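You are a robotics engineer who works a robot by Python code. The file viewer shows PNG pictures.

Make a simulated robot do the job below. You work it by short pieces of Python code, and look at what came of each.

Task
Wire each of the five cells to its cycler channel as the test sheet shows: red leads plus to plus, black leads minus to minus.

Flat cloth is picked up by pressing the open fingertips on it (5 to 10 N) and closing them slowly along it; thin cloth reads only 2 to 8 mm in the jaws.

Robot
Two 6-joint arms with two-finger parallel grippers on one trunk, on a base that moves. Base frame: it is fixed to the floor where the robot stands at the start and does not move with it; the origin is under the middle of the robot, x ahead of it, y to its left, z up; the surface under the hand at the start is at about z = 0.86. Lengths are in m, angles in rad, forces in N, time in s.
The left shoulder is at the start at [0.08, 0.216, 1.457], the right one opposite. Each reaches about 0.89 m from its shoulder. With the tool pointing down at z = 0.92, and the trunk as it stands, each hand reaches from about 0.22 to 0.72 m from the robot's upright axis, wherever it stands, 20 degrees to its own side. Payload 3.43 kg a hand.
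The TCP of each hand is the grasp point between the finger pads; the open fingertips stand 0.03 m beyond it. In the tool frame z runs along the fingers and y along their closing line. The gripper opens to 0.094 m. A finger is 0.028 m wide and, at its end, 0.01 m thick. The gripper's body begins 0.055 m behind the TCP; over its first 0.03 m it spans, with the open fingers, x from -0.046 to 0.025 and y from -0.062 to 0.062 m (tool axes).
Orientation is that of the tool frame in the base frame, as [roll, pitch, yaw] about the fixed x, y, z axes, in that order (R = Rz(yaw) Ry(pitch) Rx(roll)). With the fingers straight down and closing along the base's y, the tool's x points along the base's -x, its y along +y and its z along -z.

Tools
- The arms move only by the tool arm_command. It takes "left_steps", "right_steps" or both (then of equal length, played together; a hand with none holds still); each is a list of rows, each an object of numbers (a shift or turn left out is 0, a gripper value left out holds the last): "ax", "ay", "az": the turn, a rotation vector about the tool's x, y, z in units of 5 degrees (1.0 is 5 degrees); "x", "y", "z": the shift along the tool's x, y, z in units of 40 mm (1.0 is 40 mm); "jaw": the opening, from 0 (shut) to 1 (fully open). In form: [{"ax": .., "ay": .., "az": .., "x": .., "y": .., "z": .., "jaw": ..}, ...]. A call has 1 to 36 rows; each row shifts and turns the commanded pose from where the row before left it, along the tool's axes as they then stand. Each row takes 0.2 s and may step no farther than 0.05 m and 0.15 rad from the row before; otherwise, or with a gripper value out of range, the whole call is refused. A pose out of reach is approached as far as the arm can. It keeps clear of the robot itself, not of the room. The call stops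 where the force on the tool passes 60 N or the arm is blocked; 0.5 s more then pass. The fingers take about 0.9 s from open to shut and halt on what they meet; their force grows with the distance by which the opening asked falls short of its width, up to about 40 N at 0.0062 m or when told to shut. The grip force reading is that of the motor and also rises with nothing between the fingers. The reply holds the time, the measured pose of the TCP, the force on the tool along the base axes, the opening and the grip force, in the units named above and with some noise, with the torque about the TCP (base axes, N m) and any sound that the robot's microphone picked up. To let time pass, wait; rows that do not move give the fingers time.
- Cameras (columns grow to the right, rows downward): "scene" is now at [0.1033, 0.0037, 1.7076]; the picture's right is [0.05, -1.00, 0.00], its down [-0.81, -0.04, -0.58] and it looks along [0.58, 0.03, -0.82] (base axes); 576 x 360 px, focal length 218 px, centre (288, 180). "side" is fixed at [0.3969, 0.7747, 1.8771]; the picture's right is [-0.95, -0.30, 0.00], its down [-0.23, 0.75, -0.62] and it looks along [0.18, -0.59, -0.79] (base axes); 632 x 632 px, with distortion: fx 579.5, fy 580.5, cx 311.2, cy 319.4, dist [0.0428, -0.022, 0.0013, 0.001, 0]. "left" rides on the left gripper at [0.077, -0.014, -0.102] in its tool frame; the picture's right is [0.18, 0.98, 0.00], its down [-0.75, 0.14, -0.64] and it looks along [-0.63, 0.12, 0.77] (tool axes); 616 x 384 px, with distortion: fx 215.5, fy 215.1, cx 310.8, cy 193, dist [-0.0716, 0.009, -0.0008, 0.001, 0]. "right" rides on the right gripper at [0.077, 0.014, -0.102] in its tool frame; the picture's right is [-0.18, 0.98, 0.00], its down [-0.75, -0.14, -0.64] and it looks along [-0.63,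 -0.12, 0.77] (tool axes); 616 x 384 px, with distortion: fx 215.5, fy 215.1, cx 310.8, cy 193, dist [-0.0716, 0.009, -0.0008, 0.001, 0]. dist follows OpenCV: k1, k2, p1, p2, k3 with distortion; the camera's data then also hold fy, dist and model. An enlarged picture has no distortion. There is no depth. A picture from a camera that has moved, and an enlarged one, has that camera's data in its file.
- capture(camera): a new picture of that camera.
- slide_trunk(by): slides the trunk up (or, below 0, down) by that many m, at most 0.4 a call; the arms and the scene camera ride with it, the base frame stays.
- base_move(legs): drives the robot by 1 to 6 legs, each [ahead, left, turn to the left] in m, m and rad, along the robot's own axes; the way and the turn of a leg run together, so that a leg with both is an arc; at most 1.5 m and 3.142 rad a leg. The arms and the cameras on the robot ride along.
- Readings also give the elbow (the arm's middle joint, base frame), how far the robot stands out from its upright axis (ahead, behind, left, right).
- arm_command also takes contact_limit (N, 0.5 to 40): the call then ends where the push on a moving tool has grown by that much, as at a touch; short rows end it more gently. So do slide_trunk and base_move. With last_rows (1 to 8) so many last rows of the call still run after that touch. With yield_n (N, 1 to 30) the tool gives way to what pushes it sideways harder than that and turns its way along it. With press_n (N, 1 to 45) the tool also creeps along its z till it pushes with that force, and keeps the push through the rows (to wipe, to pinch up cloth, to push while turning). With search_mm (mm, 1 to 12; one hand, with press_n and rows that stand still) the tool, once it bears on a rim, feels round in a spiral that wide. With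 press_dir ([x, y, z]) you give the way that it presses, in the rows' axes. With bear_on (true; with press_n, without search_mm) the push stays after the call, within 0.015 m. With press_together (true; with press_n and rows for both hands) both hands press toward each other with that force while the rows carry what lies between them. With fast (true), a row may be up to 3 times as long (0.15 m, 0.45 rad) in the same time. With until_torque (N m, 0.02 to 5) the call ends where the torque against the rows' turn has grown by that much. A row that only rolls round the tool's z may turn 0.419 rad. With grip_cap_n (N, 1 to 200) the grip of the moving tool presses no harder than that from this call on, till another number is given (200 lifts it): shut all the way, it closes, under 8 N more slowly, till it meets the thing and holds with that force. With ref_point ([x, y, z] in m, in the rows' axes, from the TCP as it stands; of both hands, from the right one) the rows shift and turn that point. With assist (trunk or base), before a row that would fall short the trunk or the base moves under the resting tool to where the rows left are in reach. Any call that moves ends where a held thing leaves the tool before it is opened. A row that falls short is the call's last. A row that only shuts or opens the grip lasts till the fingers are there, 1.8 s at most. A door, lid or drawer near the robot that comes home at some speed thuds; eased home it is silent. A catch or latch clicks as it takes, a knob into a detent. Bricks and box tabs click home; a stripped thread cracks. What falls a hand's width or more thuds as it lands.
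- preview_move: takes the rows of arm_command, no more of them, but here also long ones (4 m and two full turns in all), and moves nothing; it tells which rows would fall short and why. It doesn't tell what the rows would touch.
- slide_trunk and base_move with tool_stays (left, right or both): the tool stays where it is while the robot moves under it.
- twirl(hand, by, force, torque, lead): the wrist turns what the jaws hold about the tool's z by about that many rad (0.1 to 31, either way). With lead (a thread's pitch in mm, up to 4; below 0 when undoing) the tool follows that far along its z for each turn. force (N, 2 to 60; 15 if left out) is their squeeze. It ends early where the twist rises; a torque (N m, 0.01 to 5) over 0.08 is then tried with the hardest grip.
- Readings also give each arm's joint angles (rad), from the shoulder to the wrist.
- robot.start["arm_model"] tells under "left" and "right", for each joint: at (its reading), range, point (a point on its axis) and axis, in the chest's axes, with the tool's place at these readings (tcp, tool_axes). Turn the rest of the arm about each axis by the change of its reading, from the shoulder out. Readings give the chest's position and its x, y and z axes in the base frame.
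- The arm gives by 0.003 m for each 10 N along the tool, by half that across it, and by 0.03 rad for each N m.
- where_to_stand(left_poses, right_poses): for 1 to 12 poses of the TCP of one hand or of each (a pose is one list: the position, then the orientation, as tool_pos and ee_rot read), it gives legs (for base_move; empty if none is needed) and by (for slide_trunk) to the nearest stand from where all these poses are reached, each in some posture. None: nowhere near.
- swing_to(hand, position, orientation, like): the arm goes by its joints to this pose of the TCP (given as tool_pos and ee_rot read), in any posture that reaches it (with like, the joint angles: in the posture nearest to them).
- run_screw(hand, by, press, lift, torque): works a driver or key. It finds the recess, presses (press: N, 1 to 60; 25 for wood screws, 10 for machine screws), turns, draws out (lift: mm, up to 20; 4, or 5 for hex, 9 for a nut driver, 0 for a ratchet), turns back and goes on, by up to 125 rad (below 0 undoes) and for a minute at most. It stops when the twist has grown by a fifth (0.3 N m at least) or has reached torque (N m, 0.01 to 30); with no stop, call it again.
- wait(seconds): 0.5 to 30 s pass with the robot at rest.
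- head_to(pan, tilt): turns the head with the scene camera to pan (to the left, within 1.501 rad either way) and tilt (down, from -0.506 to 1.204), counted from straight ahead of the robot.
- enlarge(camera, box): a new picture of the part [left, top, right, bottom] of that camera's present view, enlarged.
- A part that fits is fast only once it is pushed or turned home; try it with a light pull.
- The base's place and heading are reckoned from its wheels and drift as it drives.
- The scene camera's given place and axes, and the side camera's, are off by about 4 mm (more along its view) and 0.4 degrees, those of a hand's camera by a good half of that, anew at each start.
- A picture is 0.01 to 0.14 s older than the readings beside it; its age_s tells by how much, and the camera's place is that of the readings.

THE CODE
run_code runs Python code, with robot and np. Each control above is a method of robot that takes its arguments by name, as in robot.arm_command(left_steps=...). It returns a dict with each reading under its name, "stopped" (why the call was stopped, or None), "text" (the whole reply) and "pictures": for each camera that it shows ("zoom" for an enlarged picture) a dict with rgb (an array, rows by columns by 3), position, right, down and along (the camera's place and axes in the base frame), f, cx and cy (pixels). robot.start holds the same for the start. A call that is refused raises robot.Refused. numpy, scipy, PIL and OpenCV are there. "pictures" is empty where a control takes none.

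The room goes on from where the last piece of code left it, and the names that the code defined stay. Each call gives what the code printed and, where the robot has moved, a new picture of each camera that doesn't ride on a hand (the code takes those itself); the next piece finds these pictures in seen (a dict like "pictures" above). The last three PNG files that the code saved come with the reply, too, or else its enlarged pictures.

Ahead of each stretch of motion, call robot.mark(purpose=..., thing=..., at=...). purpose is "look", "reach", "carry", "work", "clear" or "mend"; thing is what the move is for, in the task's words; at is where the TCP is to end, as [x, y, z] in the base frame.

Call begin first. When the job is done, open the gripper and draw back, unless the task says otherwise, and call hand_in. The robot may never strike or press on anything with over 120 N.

Request:
begin()

```text
The code runs in /workdir/runs/start0.
time_s: 0.0
left_tool_pos: [0.2757, 0.275, 0.9988]
left_ee_rot: [-3.141, 0.0, -3.141]
left_force: [-0.1, -0.2, -0.2]
left_wrist_torque: [0.02, 0.02, 0.01]
left_finger_gap: 0.0942
left_gripper_force: 0.1
left_joint angles: [0.298, -0.379, 0.0, 2.379, 0.0, -2.0, -0.298]
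left_elbow: [-0.0154, 0.1876, 1.1055]
right_tool_pos: [0.5366, -0.0802, 0.9995]
right_ee_rot: [-3.141, 0.0, 3.141]
right_force: [0.1, 0.6, 0.5]
right_wrist_torque: [0.01, 0.0, 0.01]
right_finger_gap: 0.0941
right_gripper_force: 0.0
right_joint angles: [-0.291, 0.372, 0.0, 1.545, 0.0, -1.916, 0.291]
right_elbow: [0.2393, -0.1688, 1.1312]
trunk travel left (down, up): [-0.788, 0.052]
robot x, y, heading: [0.0027, -0.0019, 0.004]
stands out: [0.585, 0.332, 0.338, 0.304]
chest position: [0.0003, 0.0004, 1.4577]
chest axes: [[1.0, 0.0, -0.0002], [0.0, 1.0, 0.0], [0.0002, 0.0, 1.0]]
head pan, tilt: [0.051, 0.953]
at 0 s; pictures: scene, side
```

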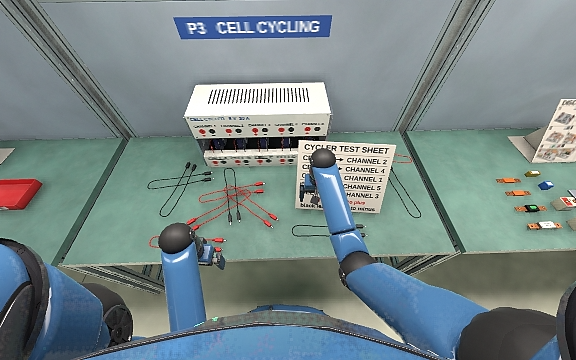

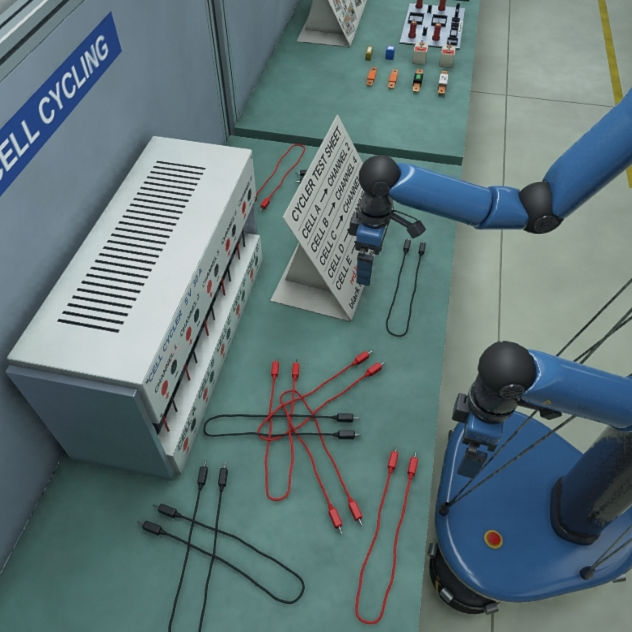

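```python
from PIL import Image
import cv2, json
print(robot.start.keys())
print(robot.start['arm_model'])
def sv(p,name,scale=1):
    im=Image.fromarray(p['rgb'] if isinstance(p,dict) else p)
    if scale!=1: im=im.resize((int(im.width*scale),int(im.height*scale)),Image.LANCZOS)
    im.save(name)
z1=robot.enlarge(camera='scene',box=[180,75,340,175])
print(z1['text']); print({k:v for k,v in z1['pictures']['zoom'].items() if k!='rgb'}, z1['pictures']['zoom']['rgb'].shape)
z2=robot.enlarge(camera='scene',box=[280,125,440,245])
z3=robot.enlarge(camera='scene',box=[130,150,310,270])
sv(z1['pictures']['zoom'],'a.png');sv(z2['pictures']['zoom'],'b.png');sv(z3['pictures']['zoom'],'c.png')
```

```text
dict_keys(['stopped', 'text', 'time_s', 'left_tool_pos', 'left_ee_rot', 'left_force', 'left_wrist_torque', 'left_finger_gap', 'left_gripper_force', 'left_joint angles', 'left_elbow', 'right_tool_pos', 'right_ee_rot', 'right_force', 'right_wrist_torque', 'right_finger_gap', 'right_gripper_force', 'right_joint angles', 'right_elbow', 'trunk travel left (down, up)', 'robot x, y, heading', 'stands out', 'chest position', 'chest axes', 'head pan, tilt', 'pictures', 'arm_model'])
{'left': {'at': [0.29915, -0.37856, 0.0, 2.37958, 0.0, -2.00102, -0.29897], 'range': [[-1.8675, 1.8675], [-1.15192, 2.16421], [0.0, 0.0], [0.03491, 2.56563], [-2.86234, 2.86234], [-2.00713, 2.00713], [-3.00197, 3.00197]], 'point': [[0.0797, 0.2156, 0.1021], [0.0798, 0.2156, 0.0002], [0.0414, 0.2037, -0.1008], [-0.0153, 0.1863, -0.3502], [0.0877, 0.218, -0.3415], [0.2752, 0.2758, -0.2514], [0.2752, 0.2758, -0.3214]], 'axis': [[-0.0002, 0.0, 1.0], [0.2947, -0.9556, 0.0], [0.0, 0.0, 0.0], [0.2947, -0.9556, 0.0], [-0.8684, -0.2678, -0.4173], [0.2947, -0.9556, 0.0], [-0.0002, -0.0001, 1.0]], 'slides': [False, False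, False, False, False, False, False], 'tcp': [0.2753, 0.2759, -0.4564], 'tool_axes': [[-1.0, -0.0001, -0.0002], [-0.0001, 1.0, 0.0001], [0.0002, 0.0001, -1.0]]}, 'right': {'at': [-0.29077, 0.37193, 0.0, 1.54392, 0.0, -1.91585, 0.29077], 'range': [[-1.8675, 1.8675], [-1.15192, 2.16421], [0.0, 0.0], [0.03491, 2.56563], [-2.86234, 2.86234], [-2.00713, 2.00713], [-3.00197, 3.00197]], 'point': [[0.0797, -0.2157, 0.1021], [0.0798, -0.2157, 0.0002], [0.1176, -0.2043, -0.1011], [0.239, -0.168, -0.324], [0.3426, -0.137, -0.3244], [0.5373, -0.0788, -0.2514], [0.5373, -0.0788, -0.3214]], 'axis': [[0.0002, 0.0, -1.0], [0.2867, -0.958, 0.0], [0.0, 0.0, 0.0], [0.2867, -0.958, 0.0], [0.9015, 0.2698, 0.3383], [0.2867, -0.958, 0.0], [0.0001, 0.0, -1.0]], 'slides': [False, False, False, False, False, False, False], 'tcp': [0.5373, -0.0788, -0.4564], 'tool_axes': [[-1.0, 0.0, -0.0001], [0.0, 1.0, 0.0], [0.0001, 0.0, -1.0]]}}
3.60 times; it has an f, cx and cy of its own
{'position': array([0.1033, 0.0037, 1.7076]), 'right': array([ 0.0505, -0.9987,  0.    ]), 'down': array([-0.8146, -0.0412, -0.5785]), 'along': array([ 0.5778,  0.0292, -0.8157]), 'f': 785.6, 'cx': 388.8, 'cy': 378.0, 'age_s': 0.025} (360, 576, 3)
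at 0 s; pictures: a.png, b.png, c.png
```

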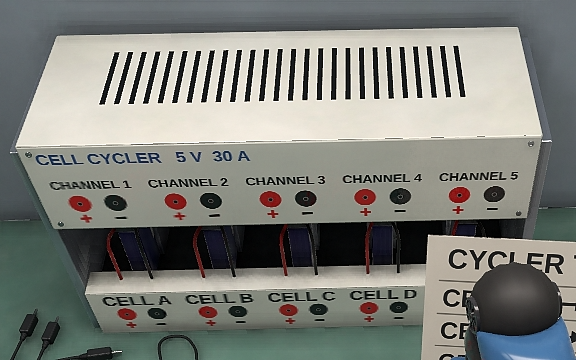

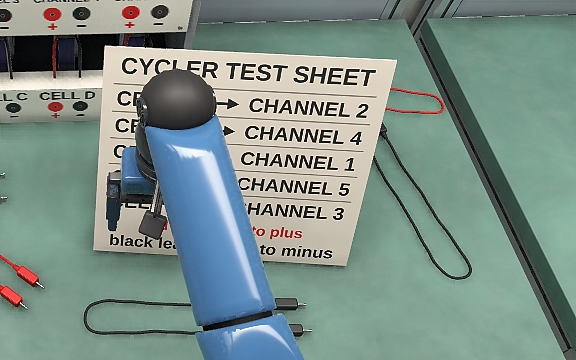

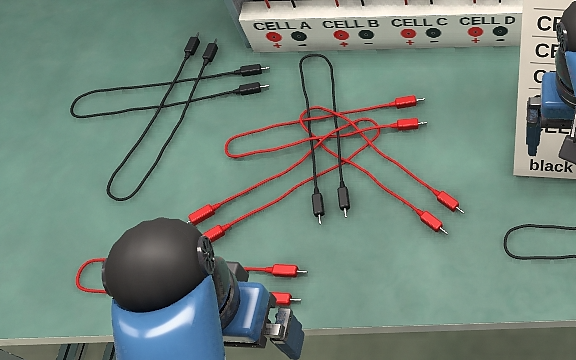

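```python
z1=robot.enlarge(camera='side',box=[230,100,440,345])
l=robot.capture(camera='left'); r=robot.capture(camera='right')
sv(z1['pictures']['zoom'],'a.png',1.5);sv(l['pictures']['left'],'b.png',1.5);sv(r['pictures']['right'],'c.png',1.5)
for c,p in (('l',l['pictures']['left']),('r',r['pictures']['right']),('s',robot.start['pictures']['side'])):
    print({k:v for k,v in p.items() if k!='rgb'})
```

```text
{'position': array([0.198 , 0.2608, 1.1021]), 'right': array([-0.1834,  0.9831,  0.001 ]), 'down': array([0.7543, 0.14  , 0.6414]), 'along': array([ 0.6304,  0.1184, -0.7672]), 'f': 215.5, 'cx': 310.8, 'cy': 193.0, 'fy': 215.1, 'dist': array([-0.0716,  0.009 , -0.0008,  0.001 ,  0.    ]), 'model': 'radial', 'age_s': 0.039}
{'position': array([ 0.4609, -0.0639,  1.1016]), 'right': array([ 1.855e-01,  9.826e-01, -2.000e-04]), 'down': array([ 0.7538, -0.1422,  0.6414]), 'along': array([ 0.6304, -0.1192, -0.7671]), 'f': 215.5, 'cx': 310.8, 'cy': 193.0, 'fy': 215.1, 'dist': array([-0.0716,  0.009 , -0.0008,  0.001 ,  0.    ]), 'model': 'radial', 'age_s': 0.027}
{'position': array([0.3969, 0.7747, 1.8771]), 'right': array([-0.9546, -0.298 ,  0.    ]), 'down': array([-0.2347,  0.7519, -0.616 ]), 'along': array([ 0.1836, -0.5881, -0.7877]), 'f': 579.5, 'cx': 311.2, 'cy': 319.4, 'fy': 580.5, 'dist': array([ 0.0428, -0.022 ,  0.0013,  0.001 ,  0.    ]), 'model': 'radial', 'age_s': 0.02}
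at 0 s; pictures: a.png, b.png, c.png
```

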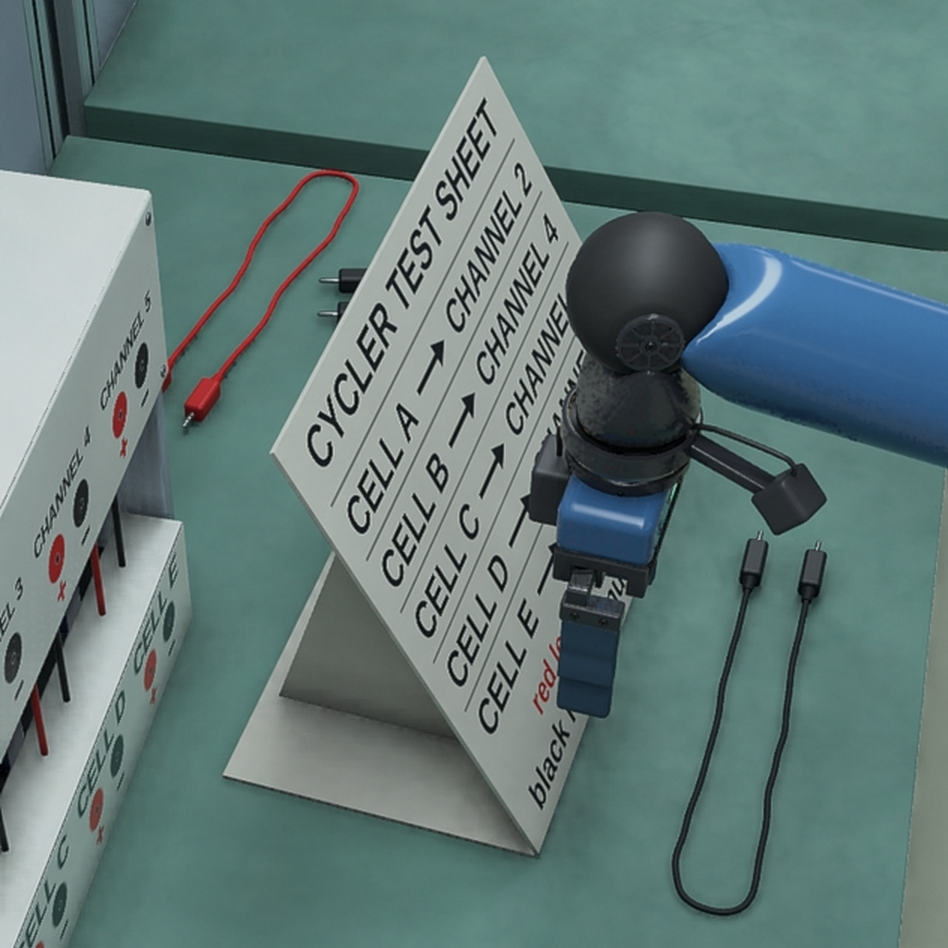

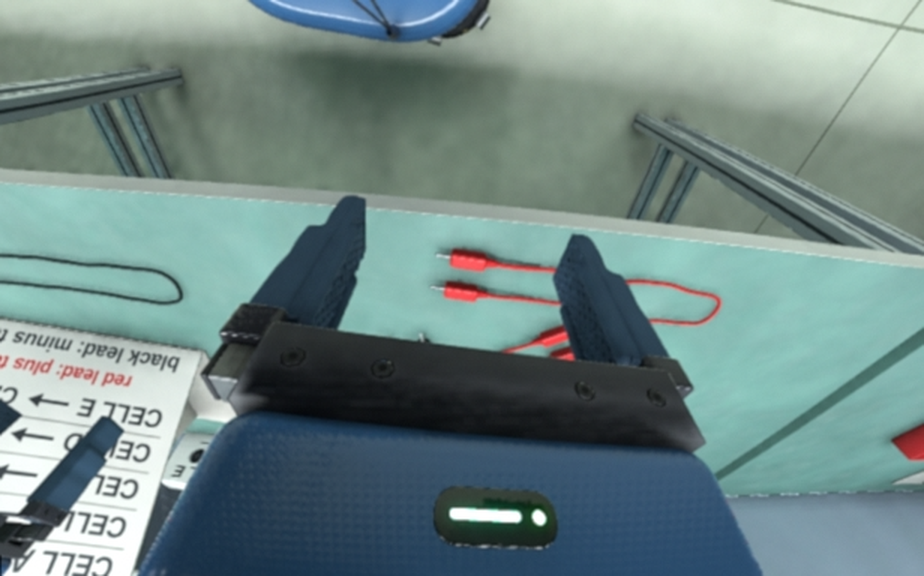

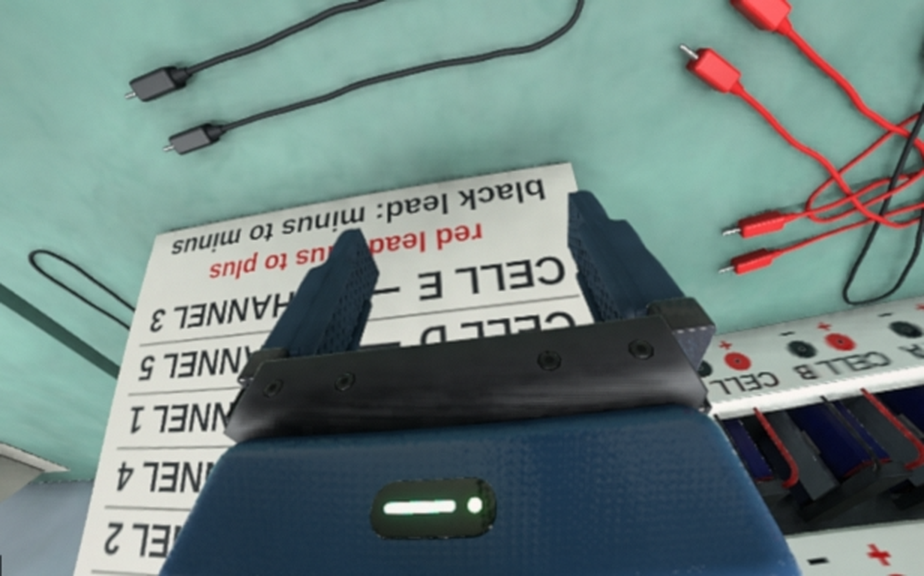

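```python
from scipy.spatial.transform import Rotation as Rot
from PIL import ImageDraw
np.set_printoptions(precision=4,suppress=True,linewidth=160)
def ray(p,u,v):
    f=p['f']; fy=p.get('fy',f)
    if p.get('dist') is not None and np.any(p['dist']):
        K=np.array([[f,0,p['cx']],[0,fy,p['cy']],[0,0,1.]])
        xy=cv2.undistortPointsIter(np.array([[[u,v]]],float),K,np.array(p['dist'],float),None,None,(3,50,1e-9))[0,0]
    else: xy=((u-p['cx'])/f,(v-p['cy'])/fy)
    d=np.array(p['right'])*xy[0]+np.array(p['down'])*xy[1]+np.array(p['along'])
    return np.array(p['position'],float),d/np.linalg.norm(d)
def proj(p,X):
    X=np.asarray(X,float)-np.array(p['position'])
    c=np.stack([X@np.array(p['right']),X@np.array(p['down']),X@np.array(p['along'])],-1)
    x=c[...,0]/c[...,2];y=c[...,1]/c[...,2]
    if p.get('dist') is not None:
        k1,k2,p1,p2,k3=p['dist'];r2=x*x+y*y;s=1+k1*r2+k2*r2*r2+k3*r2**3
        x,y=x*s+2*p1*x*y+p2*(r2+2*x*x),y*s+p1*(r2+2*y*y)+2*p2*x*y
    return np.stack([p['f']*x+p['cx'],p.get('fy',p['f'])*y+p['cy']],-1)
def onz(p,u,v,z):
    o,d=ray(p,u,v);return o+d*(z-o[2])/d[2]
def onplane(p,u,v,P0,n):
    o,d=ray(p,u,v);return o+d*((np.array(P0)-o)@n)/(d@n)
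def tri(*obs):
    A=np.zeros((3,3));b=np.zeros(3);rs=[]
    for p,u,v in obs:
        o,d=ray(p,u,v);M=np.eye(3)-np.outer(d,d);A+=M;b+=M@o;rs.append((o,M))
    X=np.linalg.solve(A,b);return X,np.array([np.linalg.norm(M@(X-o)) for o,M in rs])
def zoom(cam,box): return robot.enlarge(camera=cam,box=[int(b) for b in box])['pictures']['zoom']
Z={}
Z['s1']=zoom('scene',[188,108,284,168]);Z['s2']=zoom('scene',[244,108,340,168])
Z['d1']=zoom('side',[130,320,270,490]);Z['d2']=zoom('side',[170,180,310,350])
for k in Z: print(k,Z[k]['rgb'].shape,Z[k]['f'])
sv(np.vstack([Z['s1']['rgb'],Z['s2']['rgb']]),'a.png',1.5);sv(Z['d1'],'b.png',1.5);sv(Z['d2'],'c.png',1.5)
```

```text
s1 (360, 576, 3) 1309.3
s2 (360, 576, 3) 1309.3
d1 (632, 632, 3) 2166.6
d2 (632, 632, 3) 2161.4
at 0 s; pictures: a.png, b.png, c.png
```

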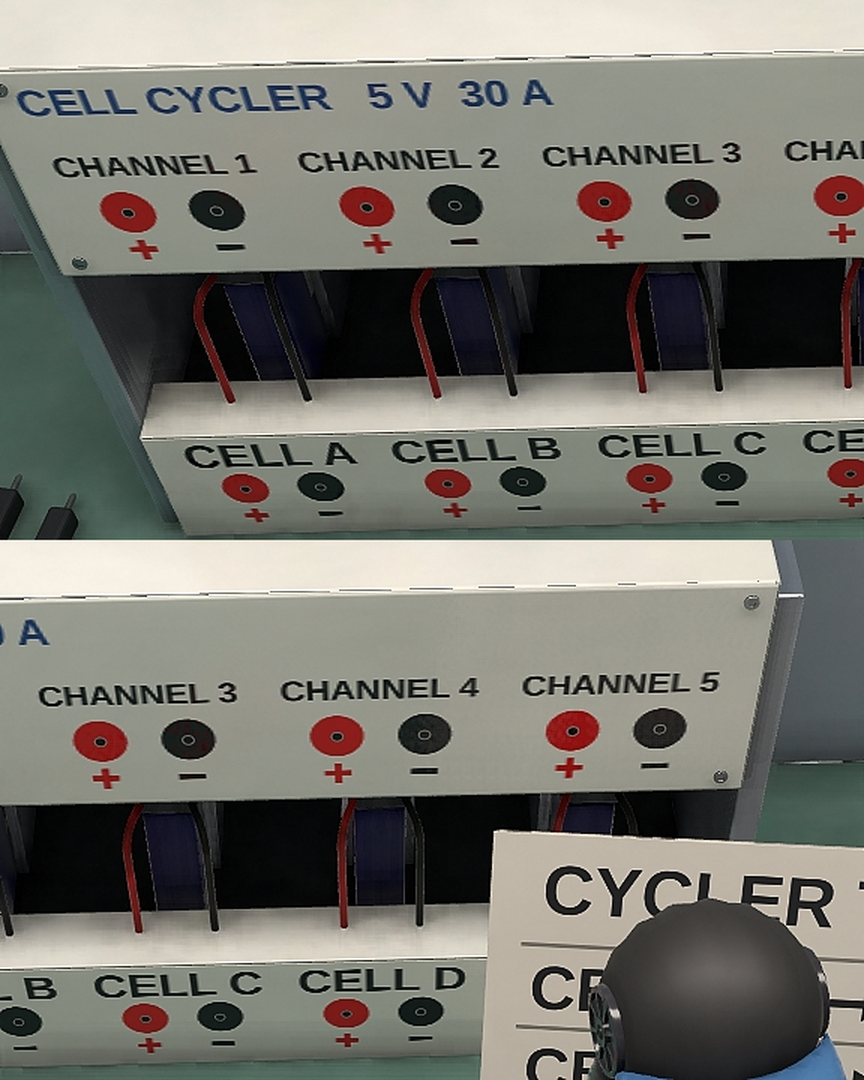

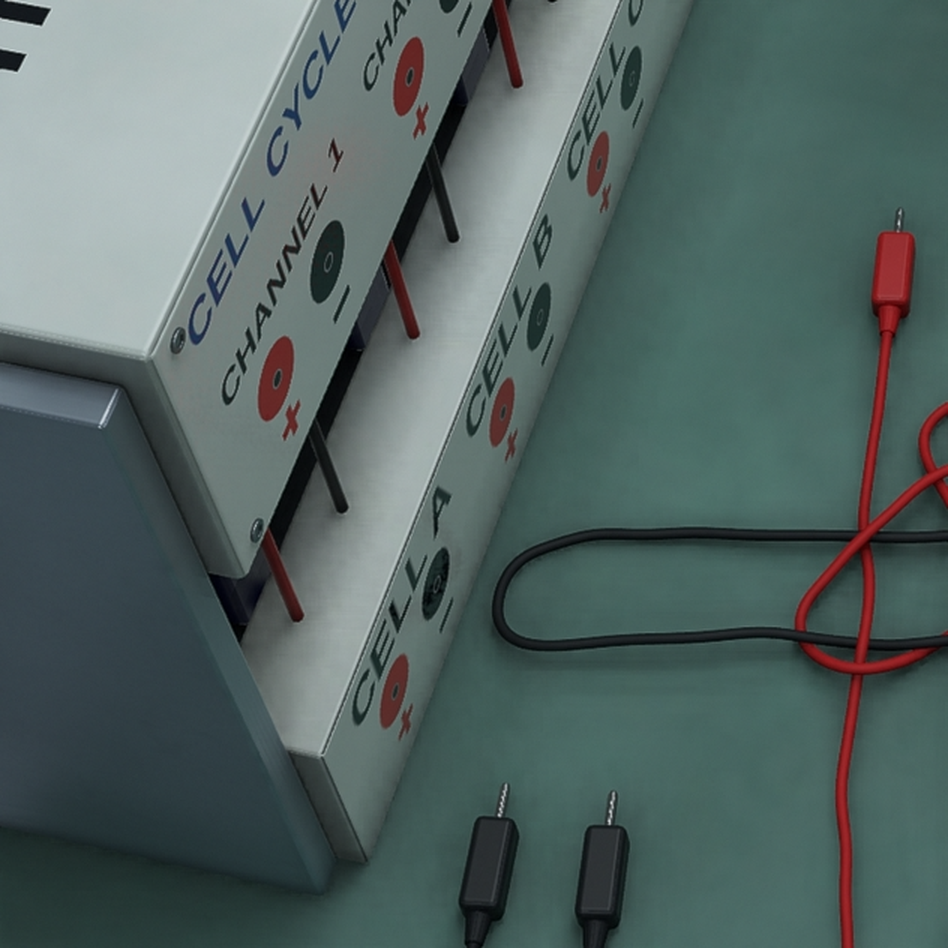

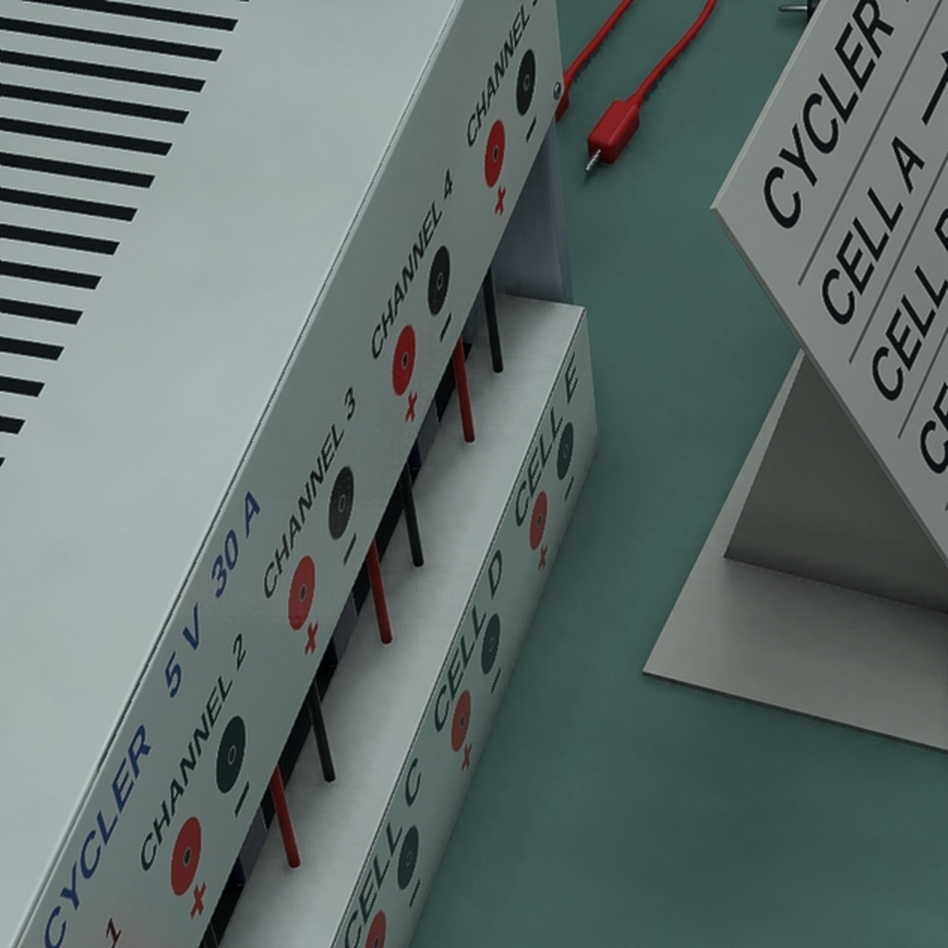

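```python
s=1/1.5
def S1(u,v): return (Z['s1'],u*s-.17,v*s-.17)
def S2(u,v): return (Z['s2'],u*s-.17,(v-540)*s-.17)
def D1(u,v): return (Z['d1'],u*s-.17,v*s-.17)
def D2(u,v): return (Z['d2'],u*s-.17,v*s-.17)
OB={'1+':(S1(128,212),D1(277,378)),'1-':(S1(217,210),D1(328,261)),'2+':(S1(367,207),D1(409,77)),'2-':(S1(455,205),D2(231,754)),
'3+':(S1(604,201),D2(302,593)),'3-':(S1(692,199),D2(341,503)),'4+':(S2(336,736),D2(404,360)),'4-':(S2(424,734),D2(439,281)),'5+':(S2(572,731),D2(495,153)),'5-':(S2(660,729),D2(526,82)),
'A+':(S1(246,489),D1(395,692)),'A-':(S1(321,487),D1(436,583)),'B+':(S1(448,484),D1(502,412)),'B-':(S1(523,482),D1(540,317)),'C+':(S1(649,479),D1(599,164)),'C-':(S1(724,477),D1(632,78)),'D+':(S2(346,1014),D2(461,721)),'D-':(S2(421,1011),D2(491,643))}
P0={}
for k,o in OB.items():
    X,e=tri(*o);P0[k]=X;print(k,X,e)
print('ledge corner',tri(S1(141,437),D1(322,756)))
print('ledge base',tri(S1(186,533),D1(366,860)))
print('sheet TL',tri(S2(494,831),D2(712,208)))
for n,(u,v) in {'E+':(539,521),'E-':(566,451)}.items(): print(n,onz(*D2(u,v),P0['D-'][2]))
print('standcorner',onz(*D2(644,672),0.862))
```

```text
1+ [0.7589 0.3875 1.0959] [0.0016 0.0016]
1- [0.7623 0.3476 1.0958] [0.0016 0.0016]
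2+ [0.768  0.2802 1.0956] [0.0016 0.0016]
2- [0.7712 0.2404 1.096 ] [0.0014 0.0014]
3+ [0.7767 0.1732 1.0962] [0.0015 0.0015]
3- [0.7801 0.1334 1.0963] [0.0014 0.0014]
4+ [0.7854 0.0662 1.0966] [0.0012 0.0012]
4- [0.7889 0.0263 1.0964] [0.0014 0.0014]
5+ [ 0.7943 -0.0412  1.0966] [0.0011 0.0011]
5- [ 0.7979 -0.0813  1.0964] [0.0012 0.0012]
A+ [0.7594 0.3877 0.9002] [0.0021 0.0021]
A- [0.7627 0.3476 0.9008] [0.0018 0.0018]
B+ [0.7683 0.2803 0.9008] [0.0017 0.0017]
B- [0.7713 0.2404 0.901 ] [0.0019 0.0019]
C+ [0.7767 0.1732 0.9013] [0.0017 0.0017]
C- [0.78   0.1332 0.9014] [0.0017 0.0017]
D+ [0.7859 0.0659 0.9013] [0.0015 0.0015]
D- [0.7892 0.0258 0.902 ] [0.0017 0.0017]
ledge corner (array([0.7566, 0.4304, 0.9422]), array([0.0024, 0.0024]))
ledge base (array([0.7568, 0.4307, 0.8631]), array([0.0022, 0.0022]))
sheet TL (array([ 0.6985, -0.0065,  1.1258]), array([0.0011, 0.0011]))
E+ [ 0.7929 -0.0394  0.902 ]
E- [ 0.7963 -0.0795  0.902 ]
standcorner [ 0.7384 -0.0076  0.862 ]
at 0 s; pictures: none, as the robot has not moved
```

```python
def ortho(p,x0,x1,y0,y1,z,res=0.001,grid=0.05):
    xs=np.arange(x1,x0,-res);ys=np.arange(y1,y0,-res)
    Xg,Yg=np.meshgrid(xs,ys,indexing='ij')
    uv=proj(p,np.stack([Xg,Yg,np.full_like(Xg,z)],-1)).astype(np.float32)
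    im=cv2.remap(p['rgb'],uv[...,0],uv[...,1],cv2.INTER_CUBIC)
    ok=(uv[...,0]>=0)&(uv[...,0]<p['rgb'].shape[1]-1)&(uv[...,1]>=0)&(uv[...,1]<p['rgb'].shape[0]-1)
    return im,ok
def mosaic(cam,x0,x1,y0,y1,z,res=0.001,tile=0.2,grid=0.05):
    full=robot.capture(camera=cam)['pictures'][cam]
    im,ok=ortho(full,x0,x1,y0,y1,z,res); H,W=full['rgb'].shape[:2]
    for xa in np.arange(x0,x1-1e-6,tile):
        for ya in np.arange(y0,y1-1e-6,tile):
            c=proj(full,[[xa,ya,z],[xa+tile,ya,z],[xa,ya+tile,z],[xa+tile,ya+tile,z]])
            b=[max(0,c[:,0].min()-2),max(0,c[:,1].min()-2),min(W,c[:,0].max()+2),min(H,c[:,1].max()+2)]
            if b[2]-b[0]<12 or b[3]-b[1]<12: continue
            try: zz=zoom(cam,b)
            except robot.Refused as e: print(e); continue
            i2,o2=ortho(zz,x0,x1,y0,y1,z,res); im[o2]=i2[o2]
    I=Image.fromarray(im);d=ImageDraw.Draw(I)
    if grid:
        for x in np.arange(np.ceil(x0/grid)*grid,x1,grid):
            d.text((2,(x1-x)/res-5),'%.2f'%x,fill=(255,255,0))
            for y in np.arange(np.ceil(y0/grid)*grid,y1,grid):
                u,v=(y1-y)/res,(x1-x)/res;d.line([u-2,v,u+2,v],fill=(255,255,0));d.line([u,v-2,u,v+2],fill=(255,255,0))
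        for y in np.arange(np.ceil(y0/grid)*grid,y1,grid): d.text(((y1-y)/res-10,2),'%.2f'%y,fill=(255,255,0))
    return np.array(I)
m1=mosaic('side',0.3,1.0,-0.6,0.8,0.868);m2=mosaic('scene',0.3,1.0,-0.6,0.8,0.868)
sv(m1,'a.png');sv(m2,'b.png')
```

```text
at 0 s; pictures: a.png, b.png
```

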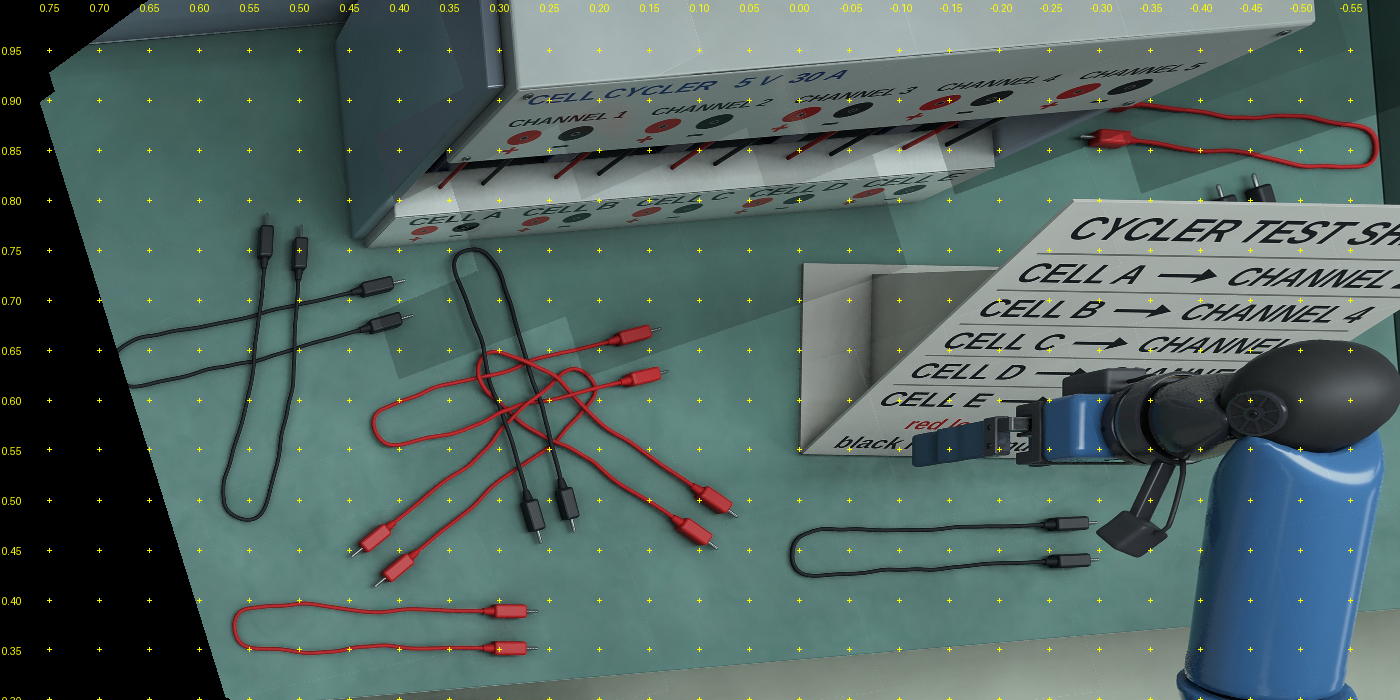

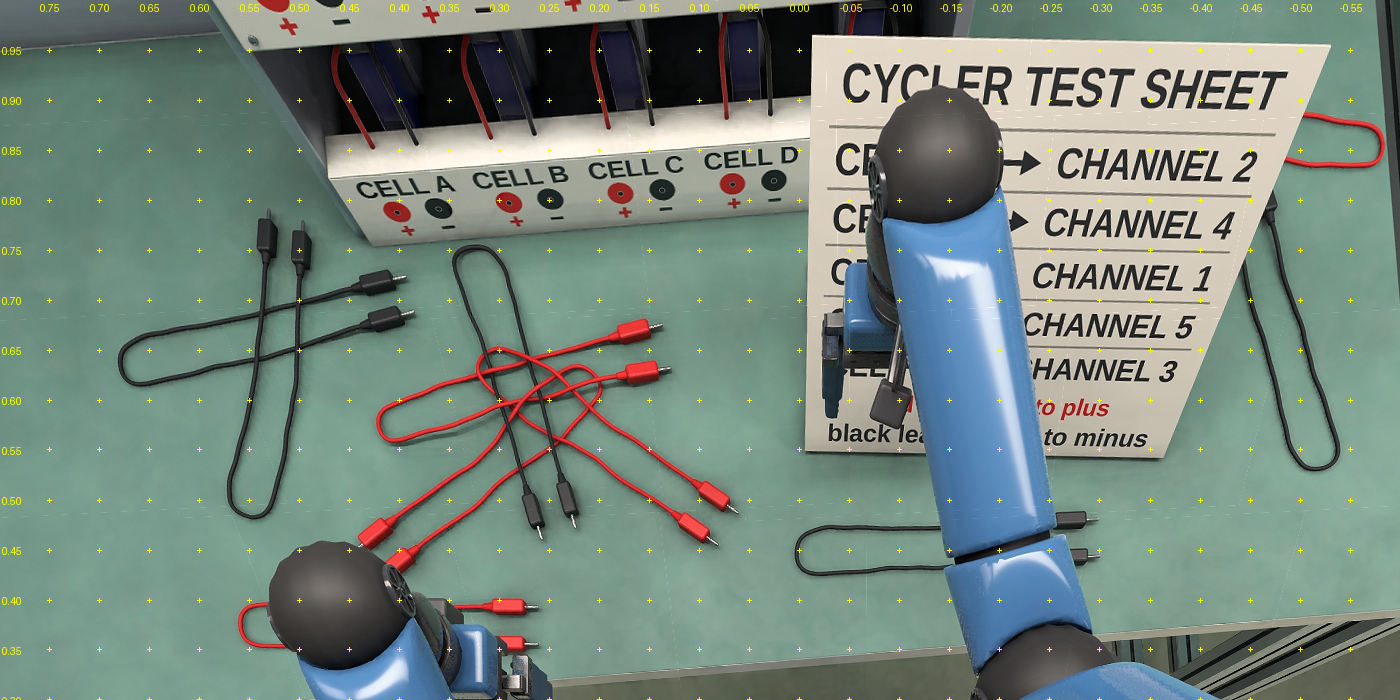

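```python
side=robot.capture(camera='side')['pictures']['side'];scene=robot.capture(camera='scene')['pictures']['scene']
def zat(cam,X,half,full=None):
    p=full or robot.capture(camera=cam)['pictures'][cam]
    u,v=proj(p,X);H,W=p['rgb'].shape[:2];hv=half*H/W
    u=np.clip(u,half,W-half);v=np.clip(v,hv,H-hv)
    return zoom(cam,[u-half,v-hv,u+half,v+hv])
Z['p1']=zat('side',[0.49,0.25,0.868],30,side);Z['p2']=zat('side',[0.49,0.09,0.868],30,side)
Z['p3']=zat('side',[0.37,0.285,0.868],30,side);Z['p4']=zat('side',[0.70,0.42,0.868],30,side)
sv(np.vstack([np.hstack([Z['p1']['rgb'],Z['p2']['rgb']]),np.hstack([Z['p3']['rgb'],Z['p4']['rgb']])]),'a.png')
Z['q1']=zat('scene',[0.49,0.25,0.868],20,scene);Z['q2']=zat('scene',[0.49,0.09,0.868],20,scene)
Z['q3']=zat('scene',[0.37,0.285,0.868],20,scene);Z['q4']=zat('scene',[0.70,0.42,0.868],20,scene)
sv(np.vstack([np.hstack([Z['q1']['rgb'],Z['q2']['rgb']]),np.hstack([Z['q3']['rgb'],Z['q4']['rgb']])]),'b.png')
print([Z[k]['f'] for k in ['p1','q1']])
zz=zoom('side',[230,230,400,400]);sv(zz,'c.png');Z['st']=zz
```

```text
[6114.4, 3142.4]
at 0 s; pictures: a.png, b.png, c.png
```

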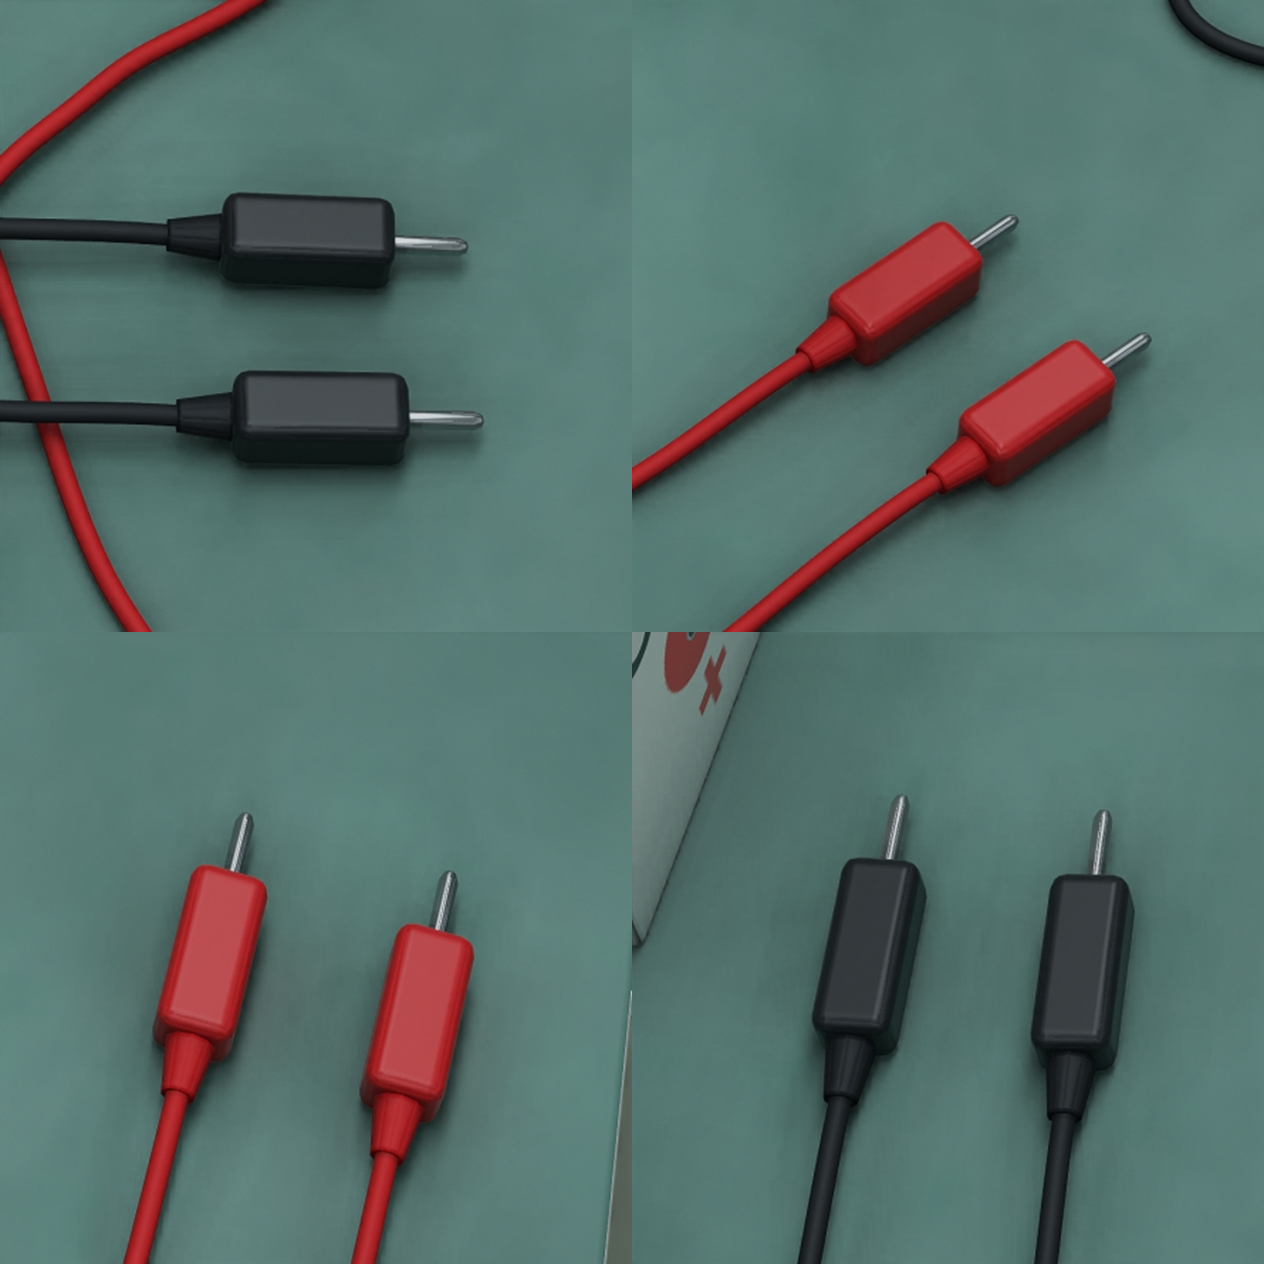

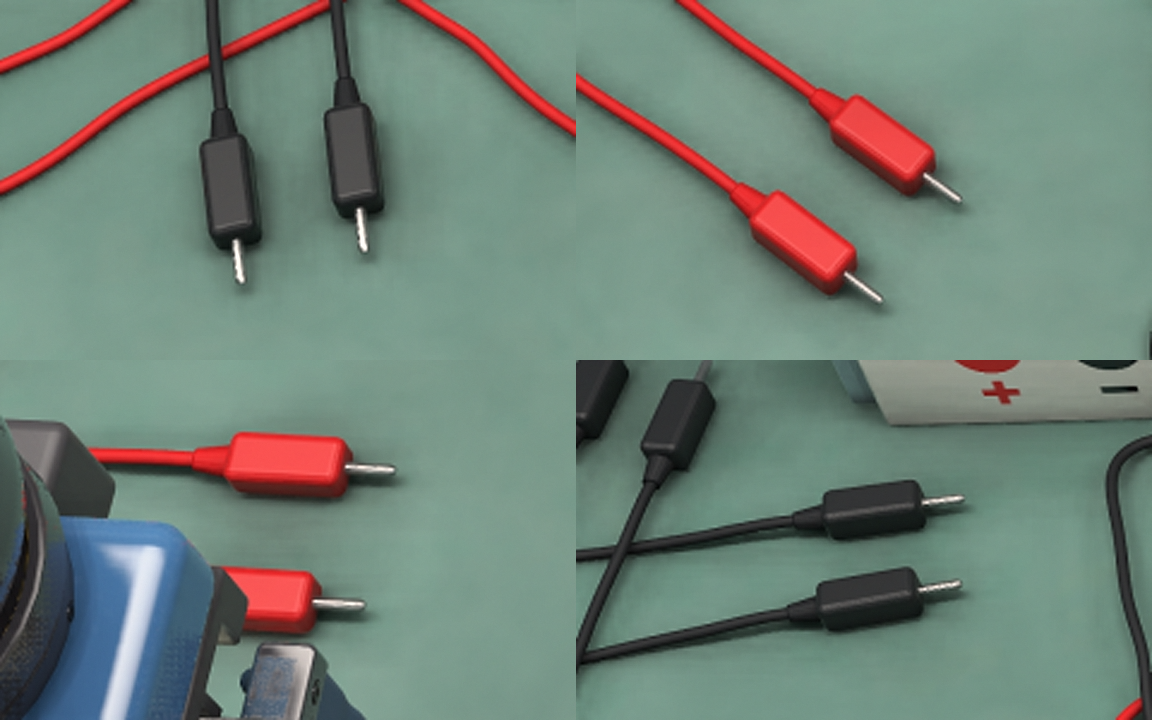

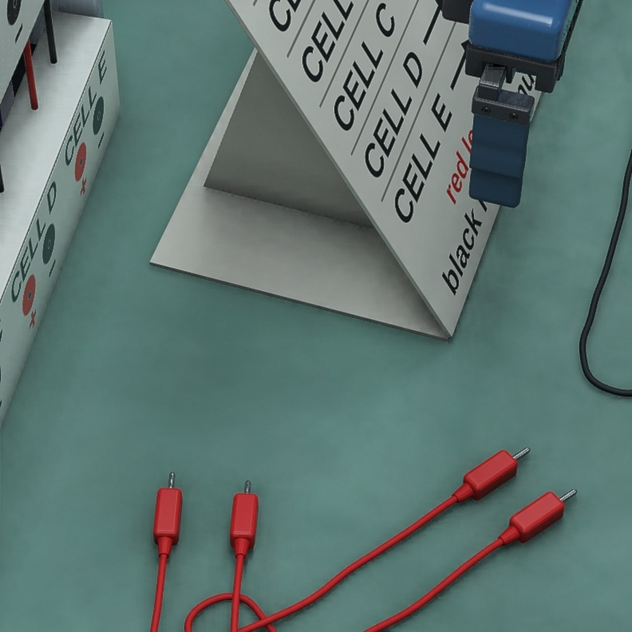

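```python
m1=mosaic('side',0.3,1.1,-1.3,-0.2,0.86,res=0.001);m2=mosaic('scene',0.2,1.1,-1.3,-0.2,0.86,res=0.001);m3=mosaic('scene',0.2,1.1,0.3,1.4,0.86,res=0.001)
sv(m1,'a.png');sv(m2,'b.png');sv(m3,'c.png')
```

```text
at 0 s; pictures: a.png, b.png, c.png
```

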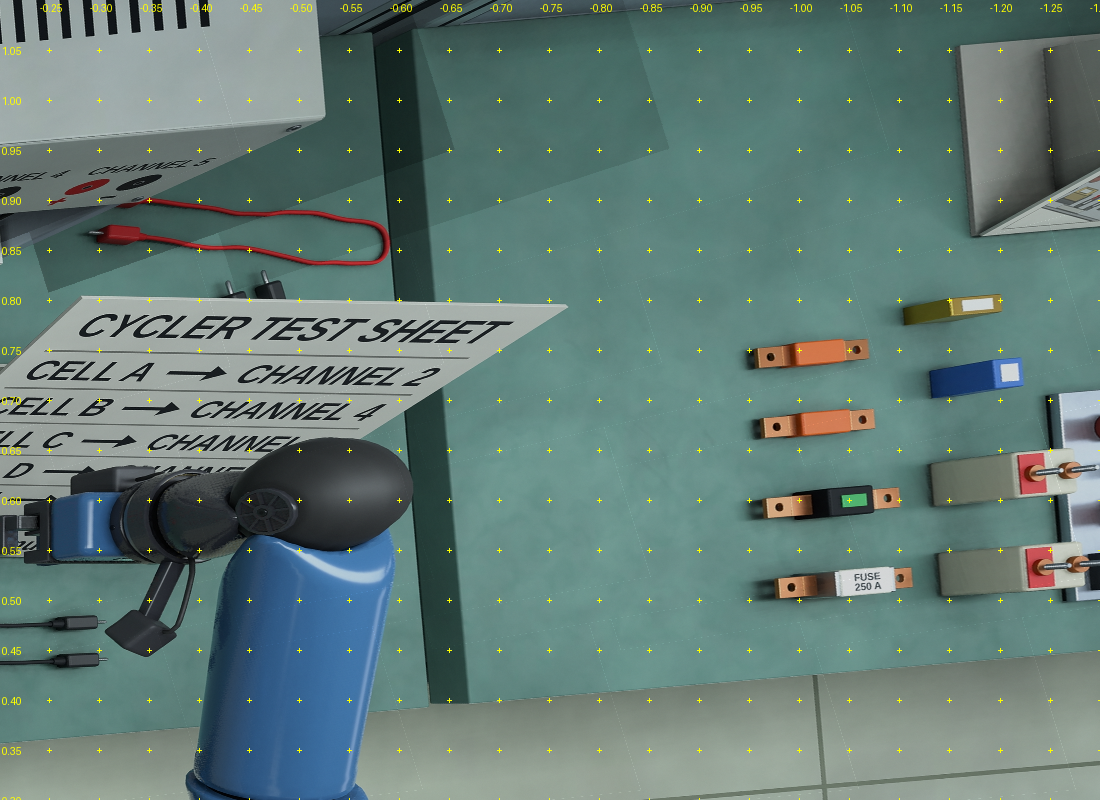

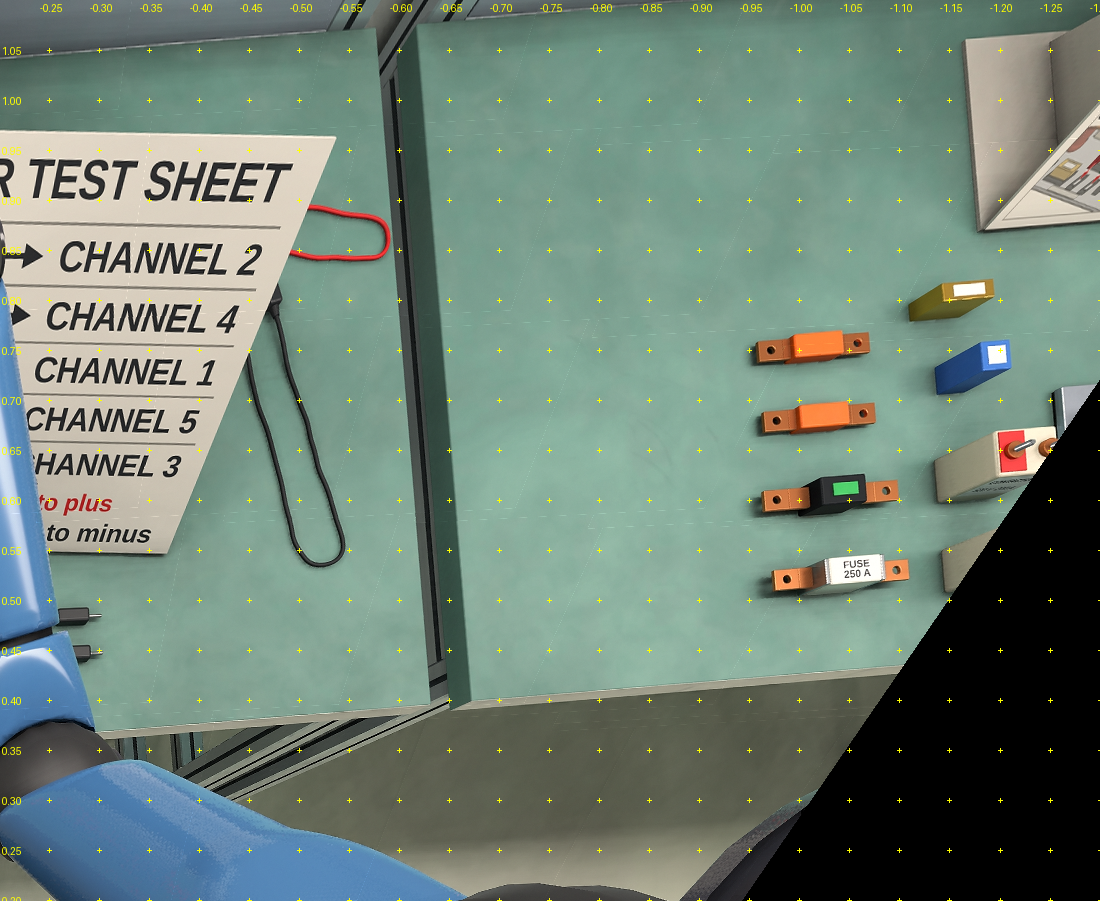

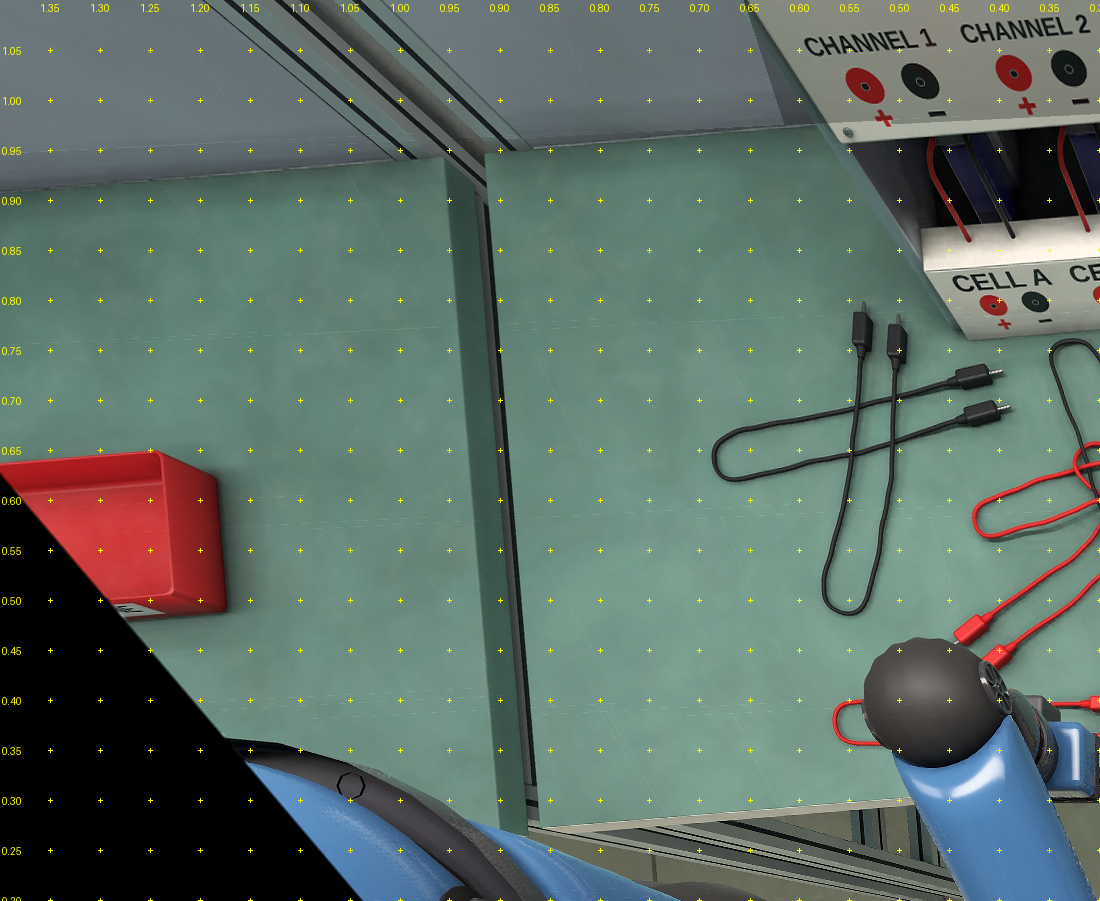

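```python
Z['b1']=zoom('side',[390,280,632,632]);sv(Z['b1'],'a.png',1.4)
Z['b2']=zoom('scene',[60,230,500,360]);sv(Z['b2'],'b.png',2)
l=robot.capture(camera='left')['pictures']['left'];sv(l['rgb'][:200],'c.png',2)
for z in (0.15,0.2,0.25,0.3):
    print(z,onz(side,445,510,z),onz(side,588,573,z),onz(side,580,515,z),onz(side,435,540,z))
```

```text
0.15 [0.2021 0.0557 0.15  ] [-0.2033  0.1098  0.15  ] [-0.1793 -0.0515  0.15  ] [0.216  0.1513 0.15  ]
0.2 [0.2078 0.0765 0.2   ] [-0.186  0.129  0.2  ] [-0.1626 -0.0276  0.2   ] [0.2213 0.1693 0.2   ]
0.25 [0.2134 0.0973 0.25  ] [-0.1686  0.1483  0.25  ] [-0.146  -0.0037  0.25  ] [0.2265 0.1874 0.25  ]
0.3 [0.2191 0.1181 0.3   ] [-0.1512  0.1675  0.3   ] [-0.1293  0.0203  0.3   ] [0.2317 0.2054 0.3   ]
at 0 s; pictures: a.png, b.png, c.png
```

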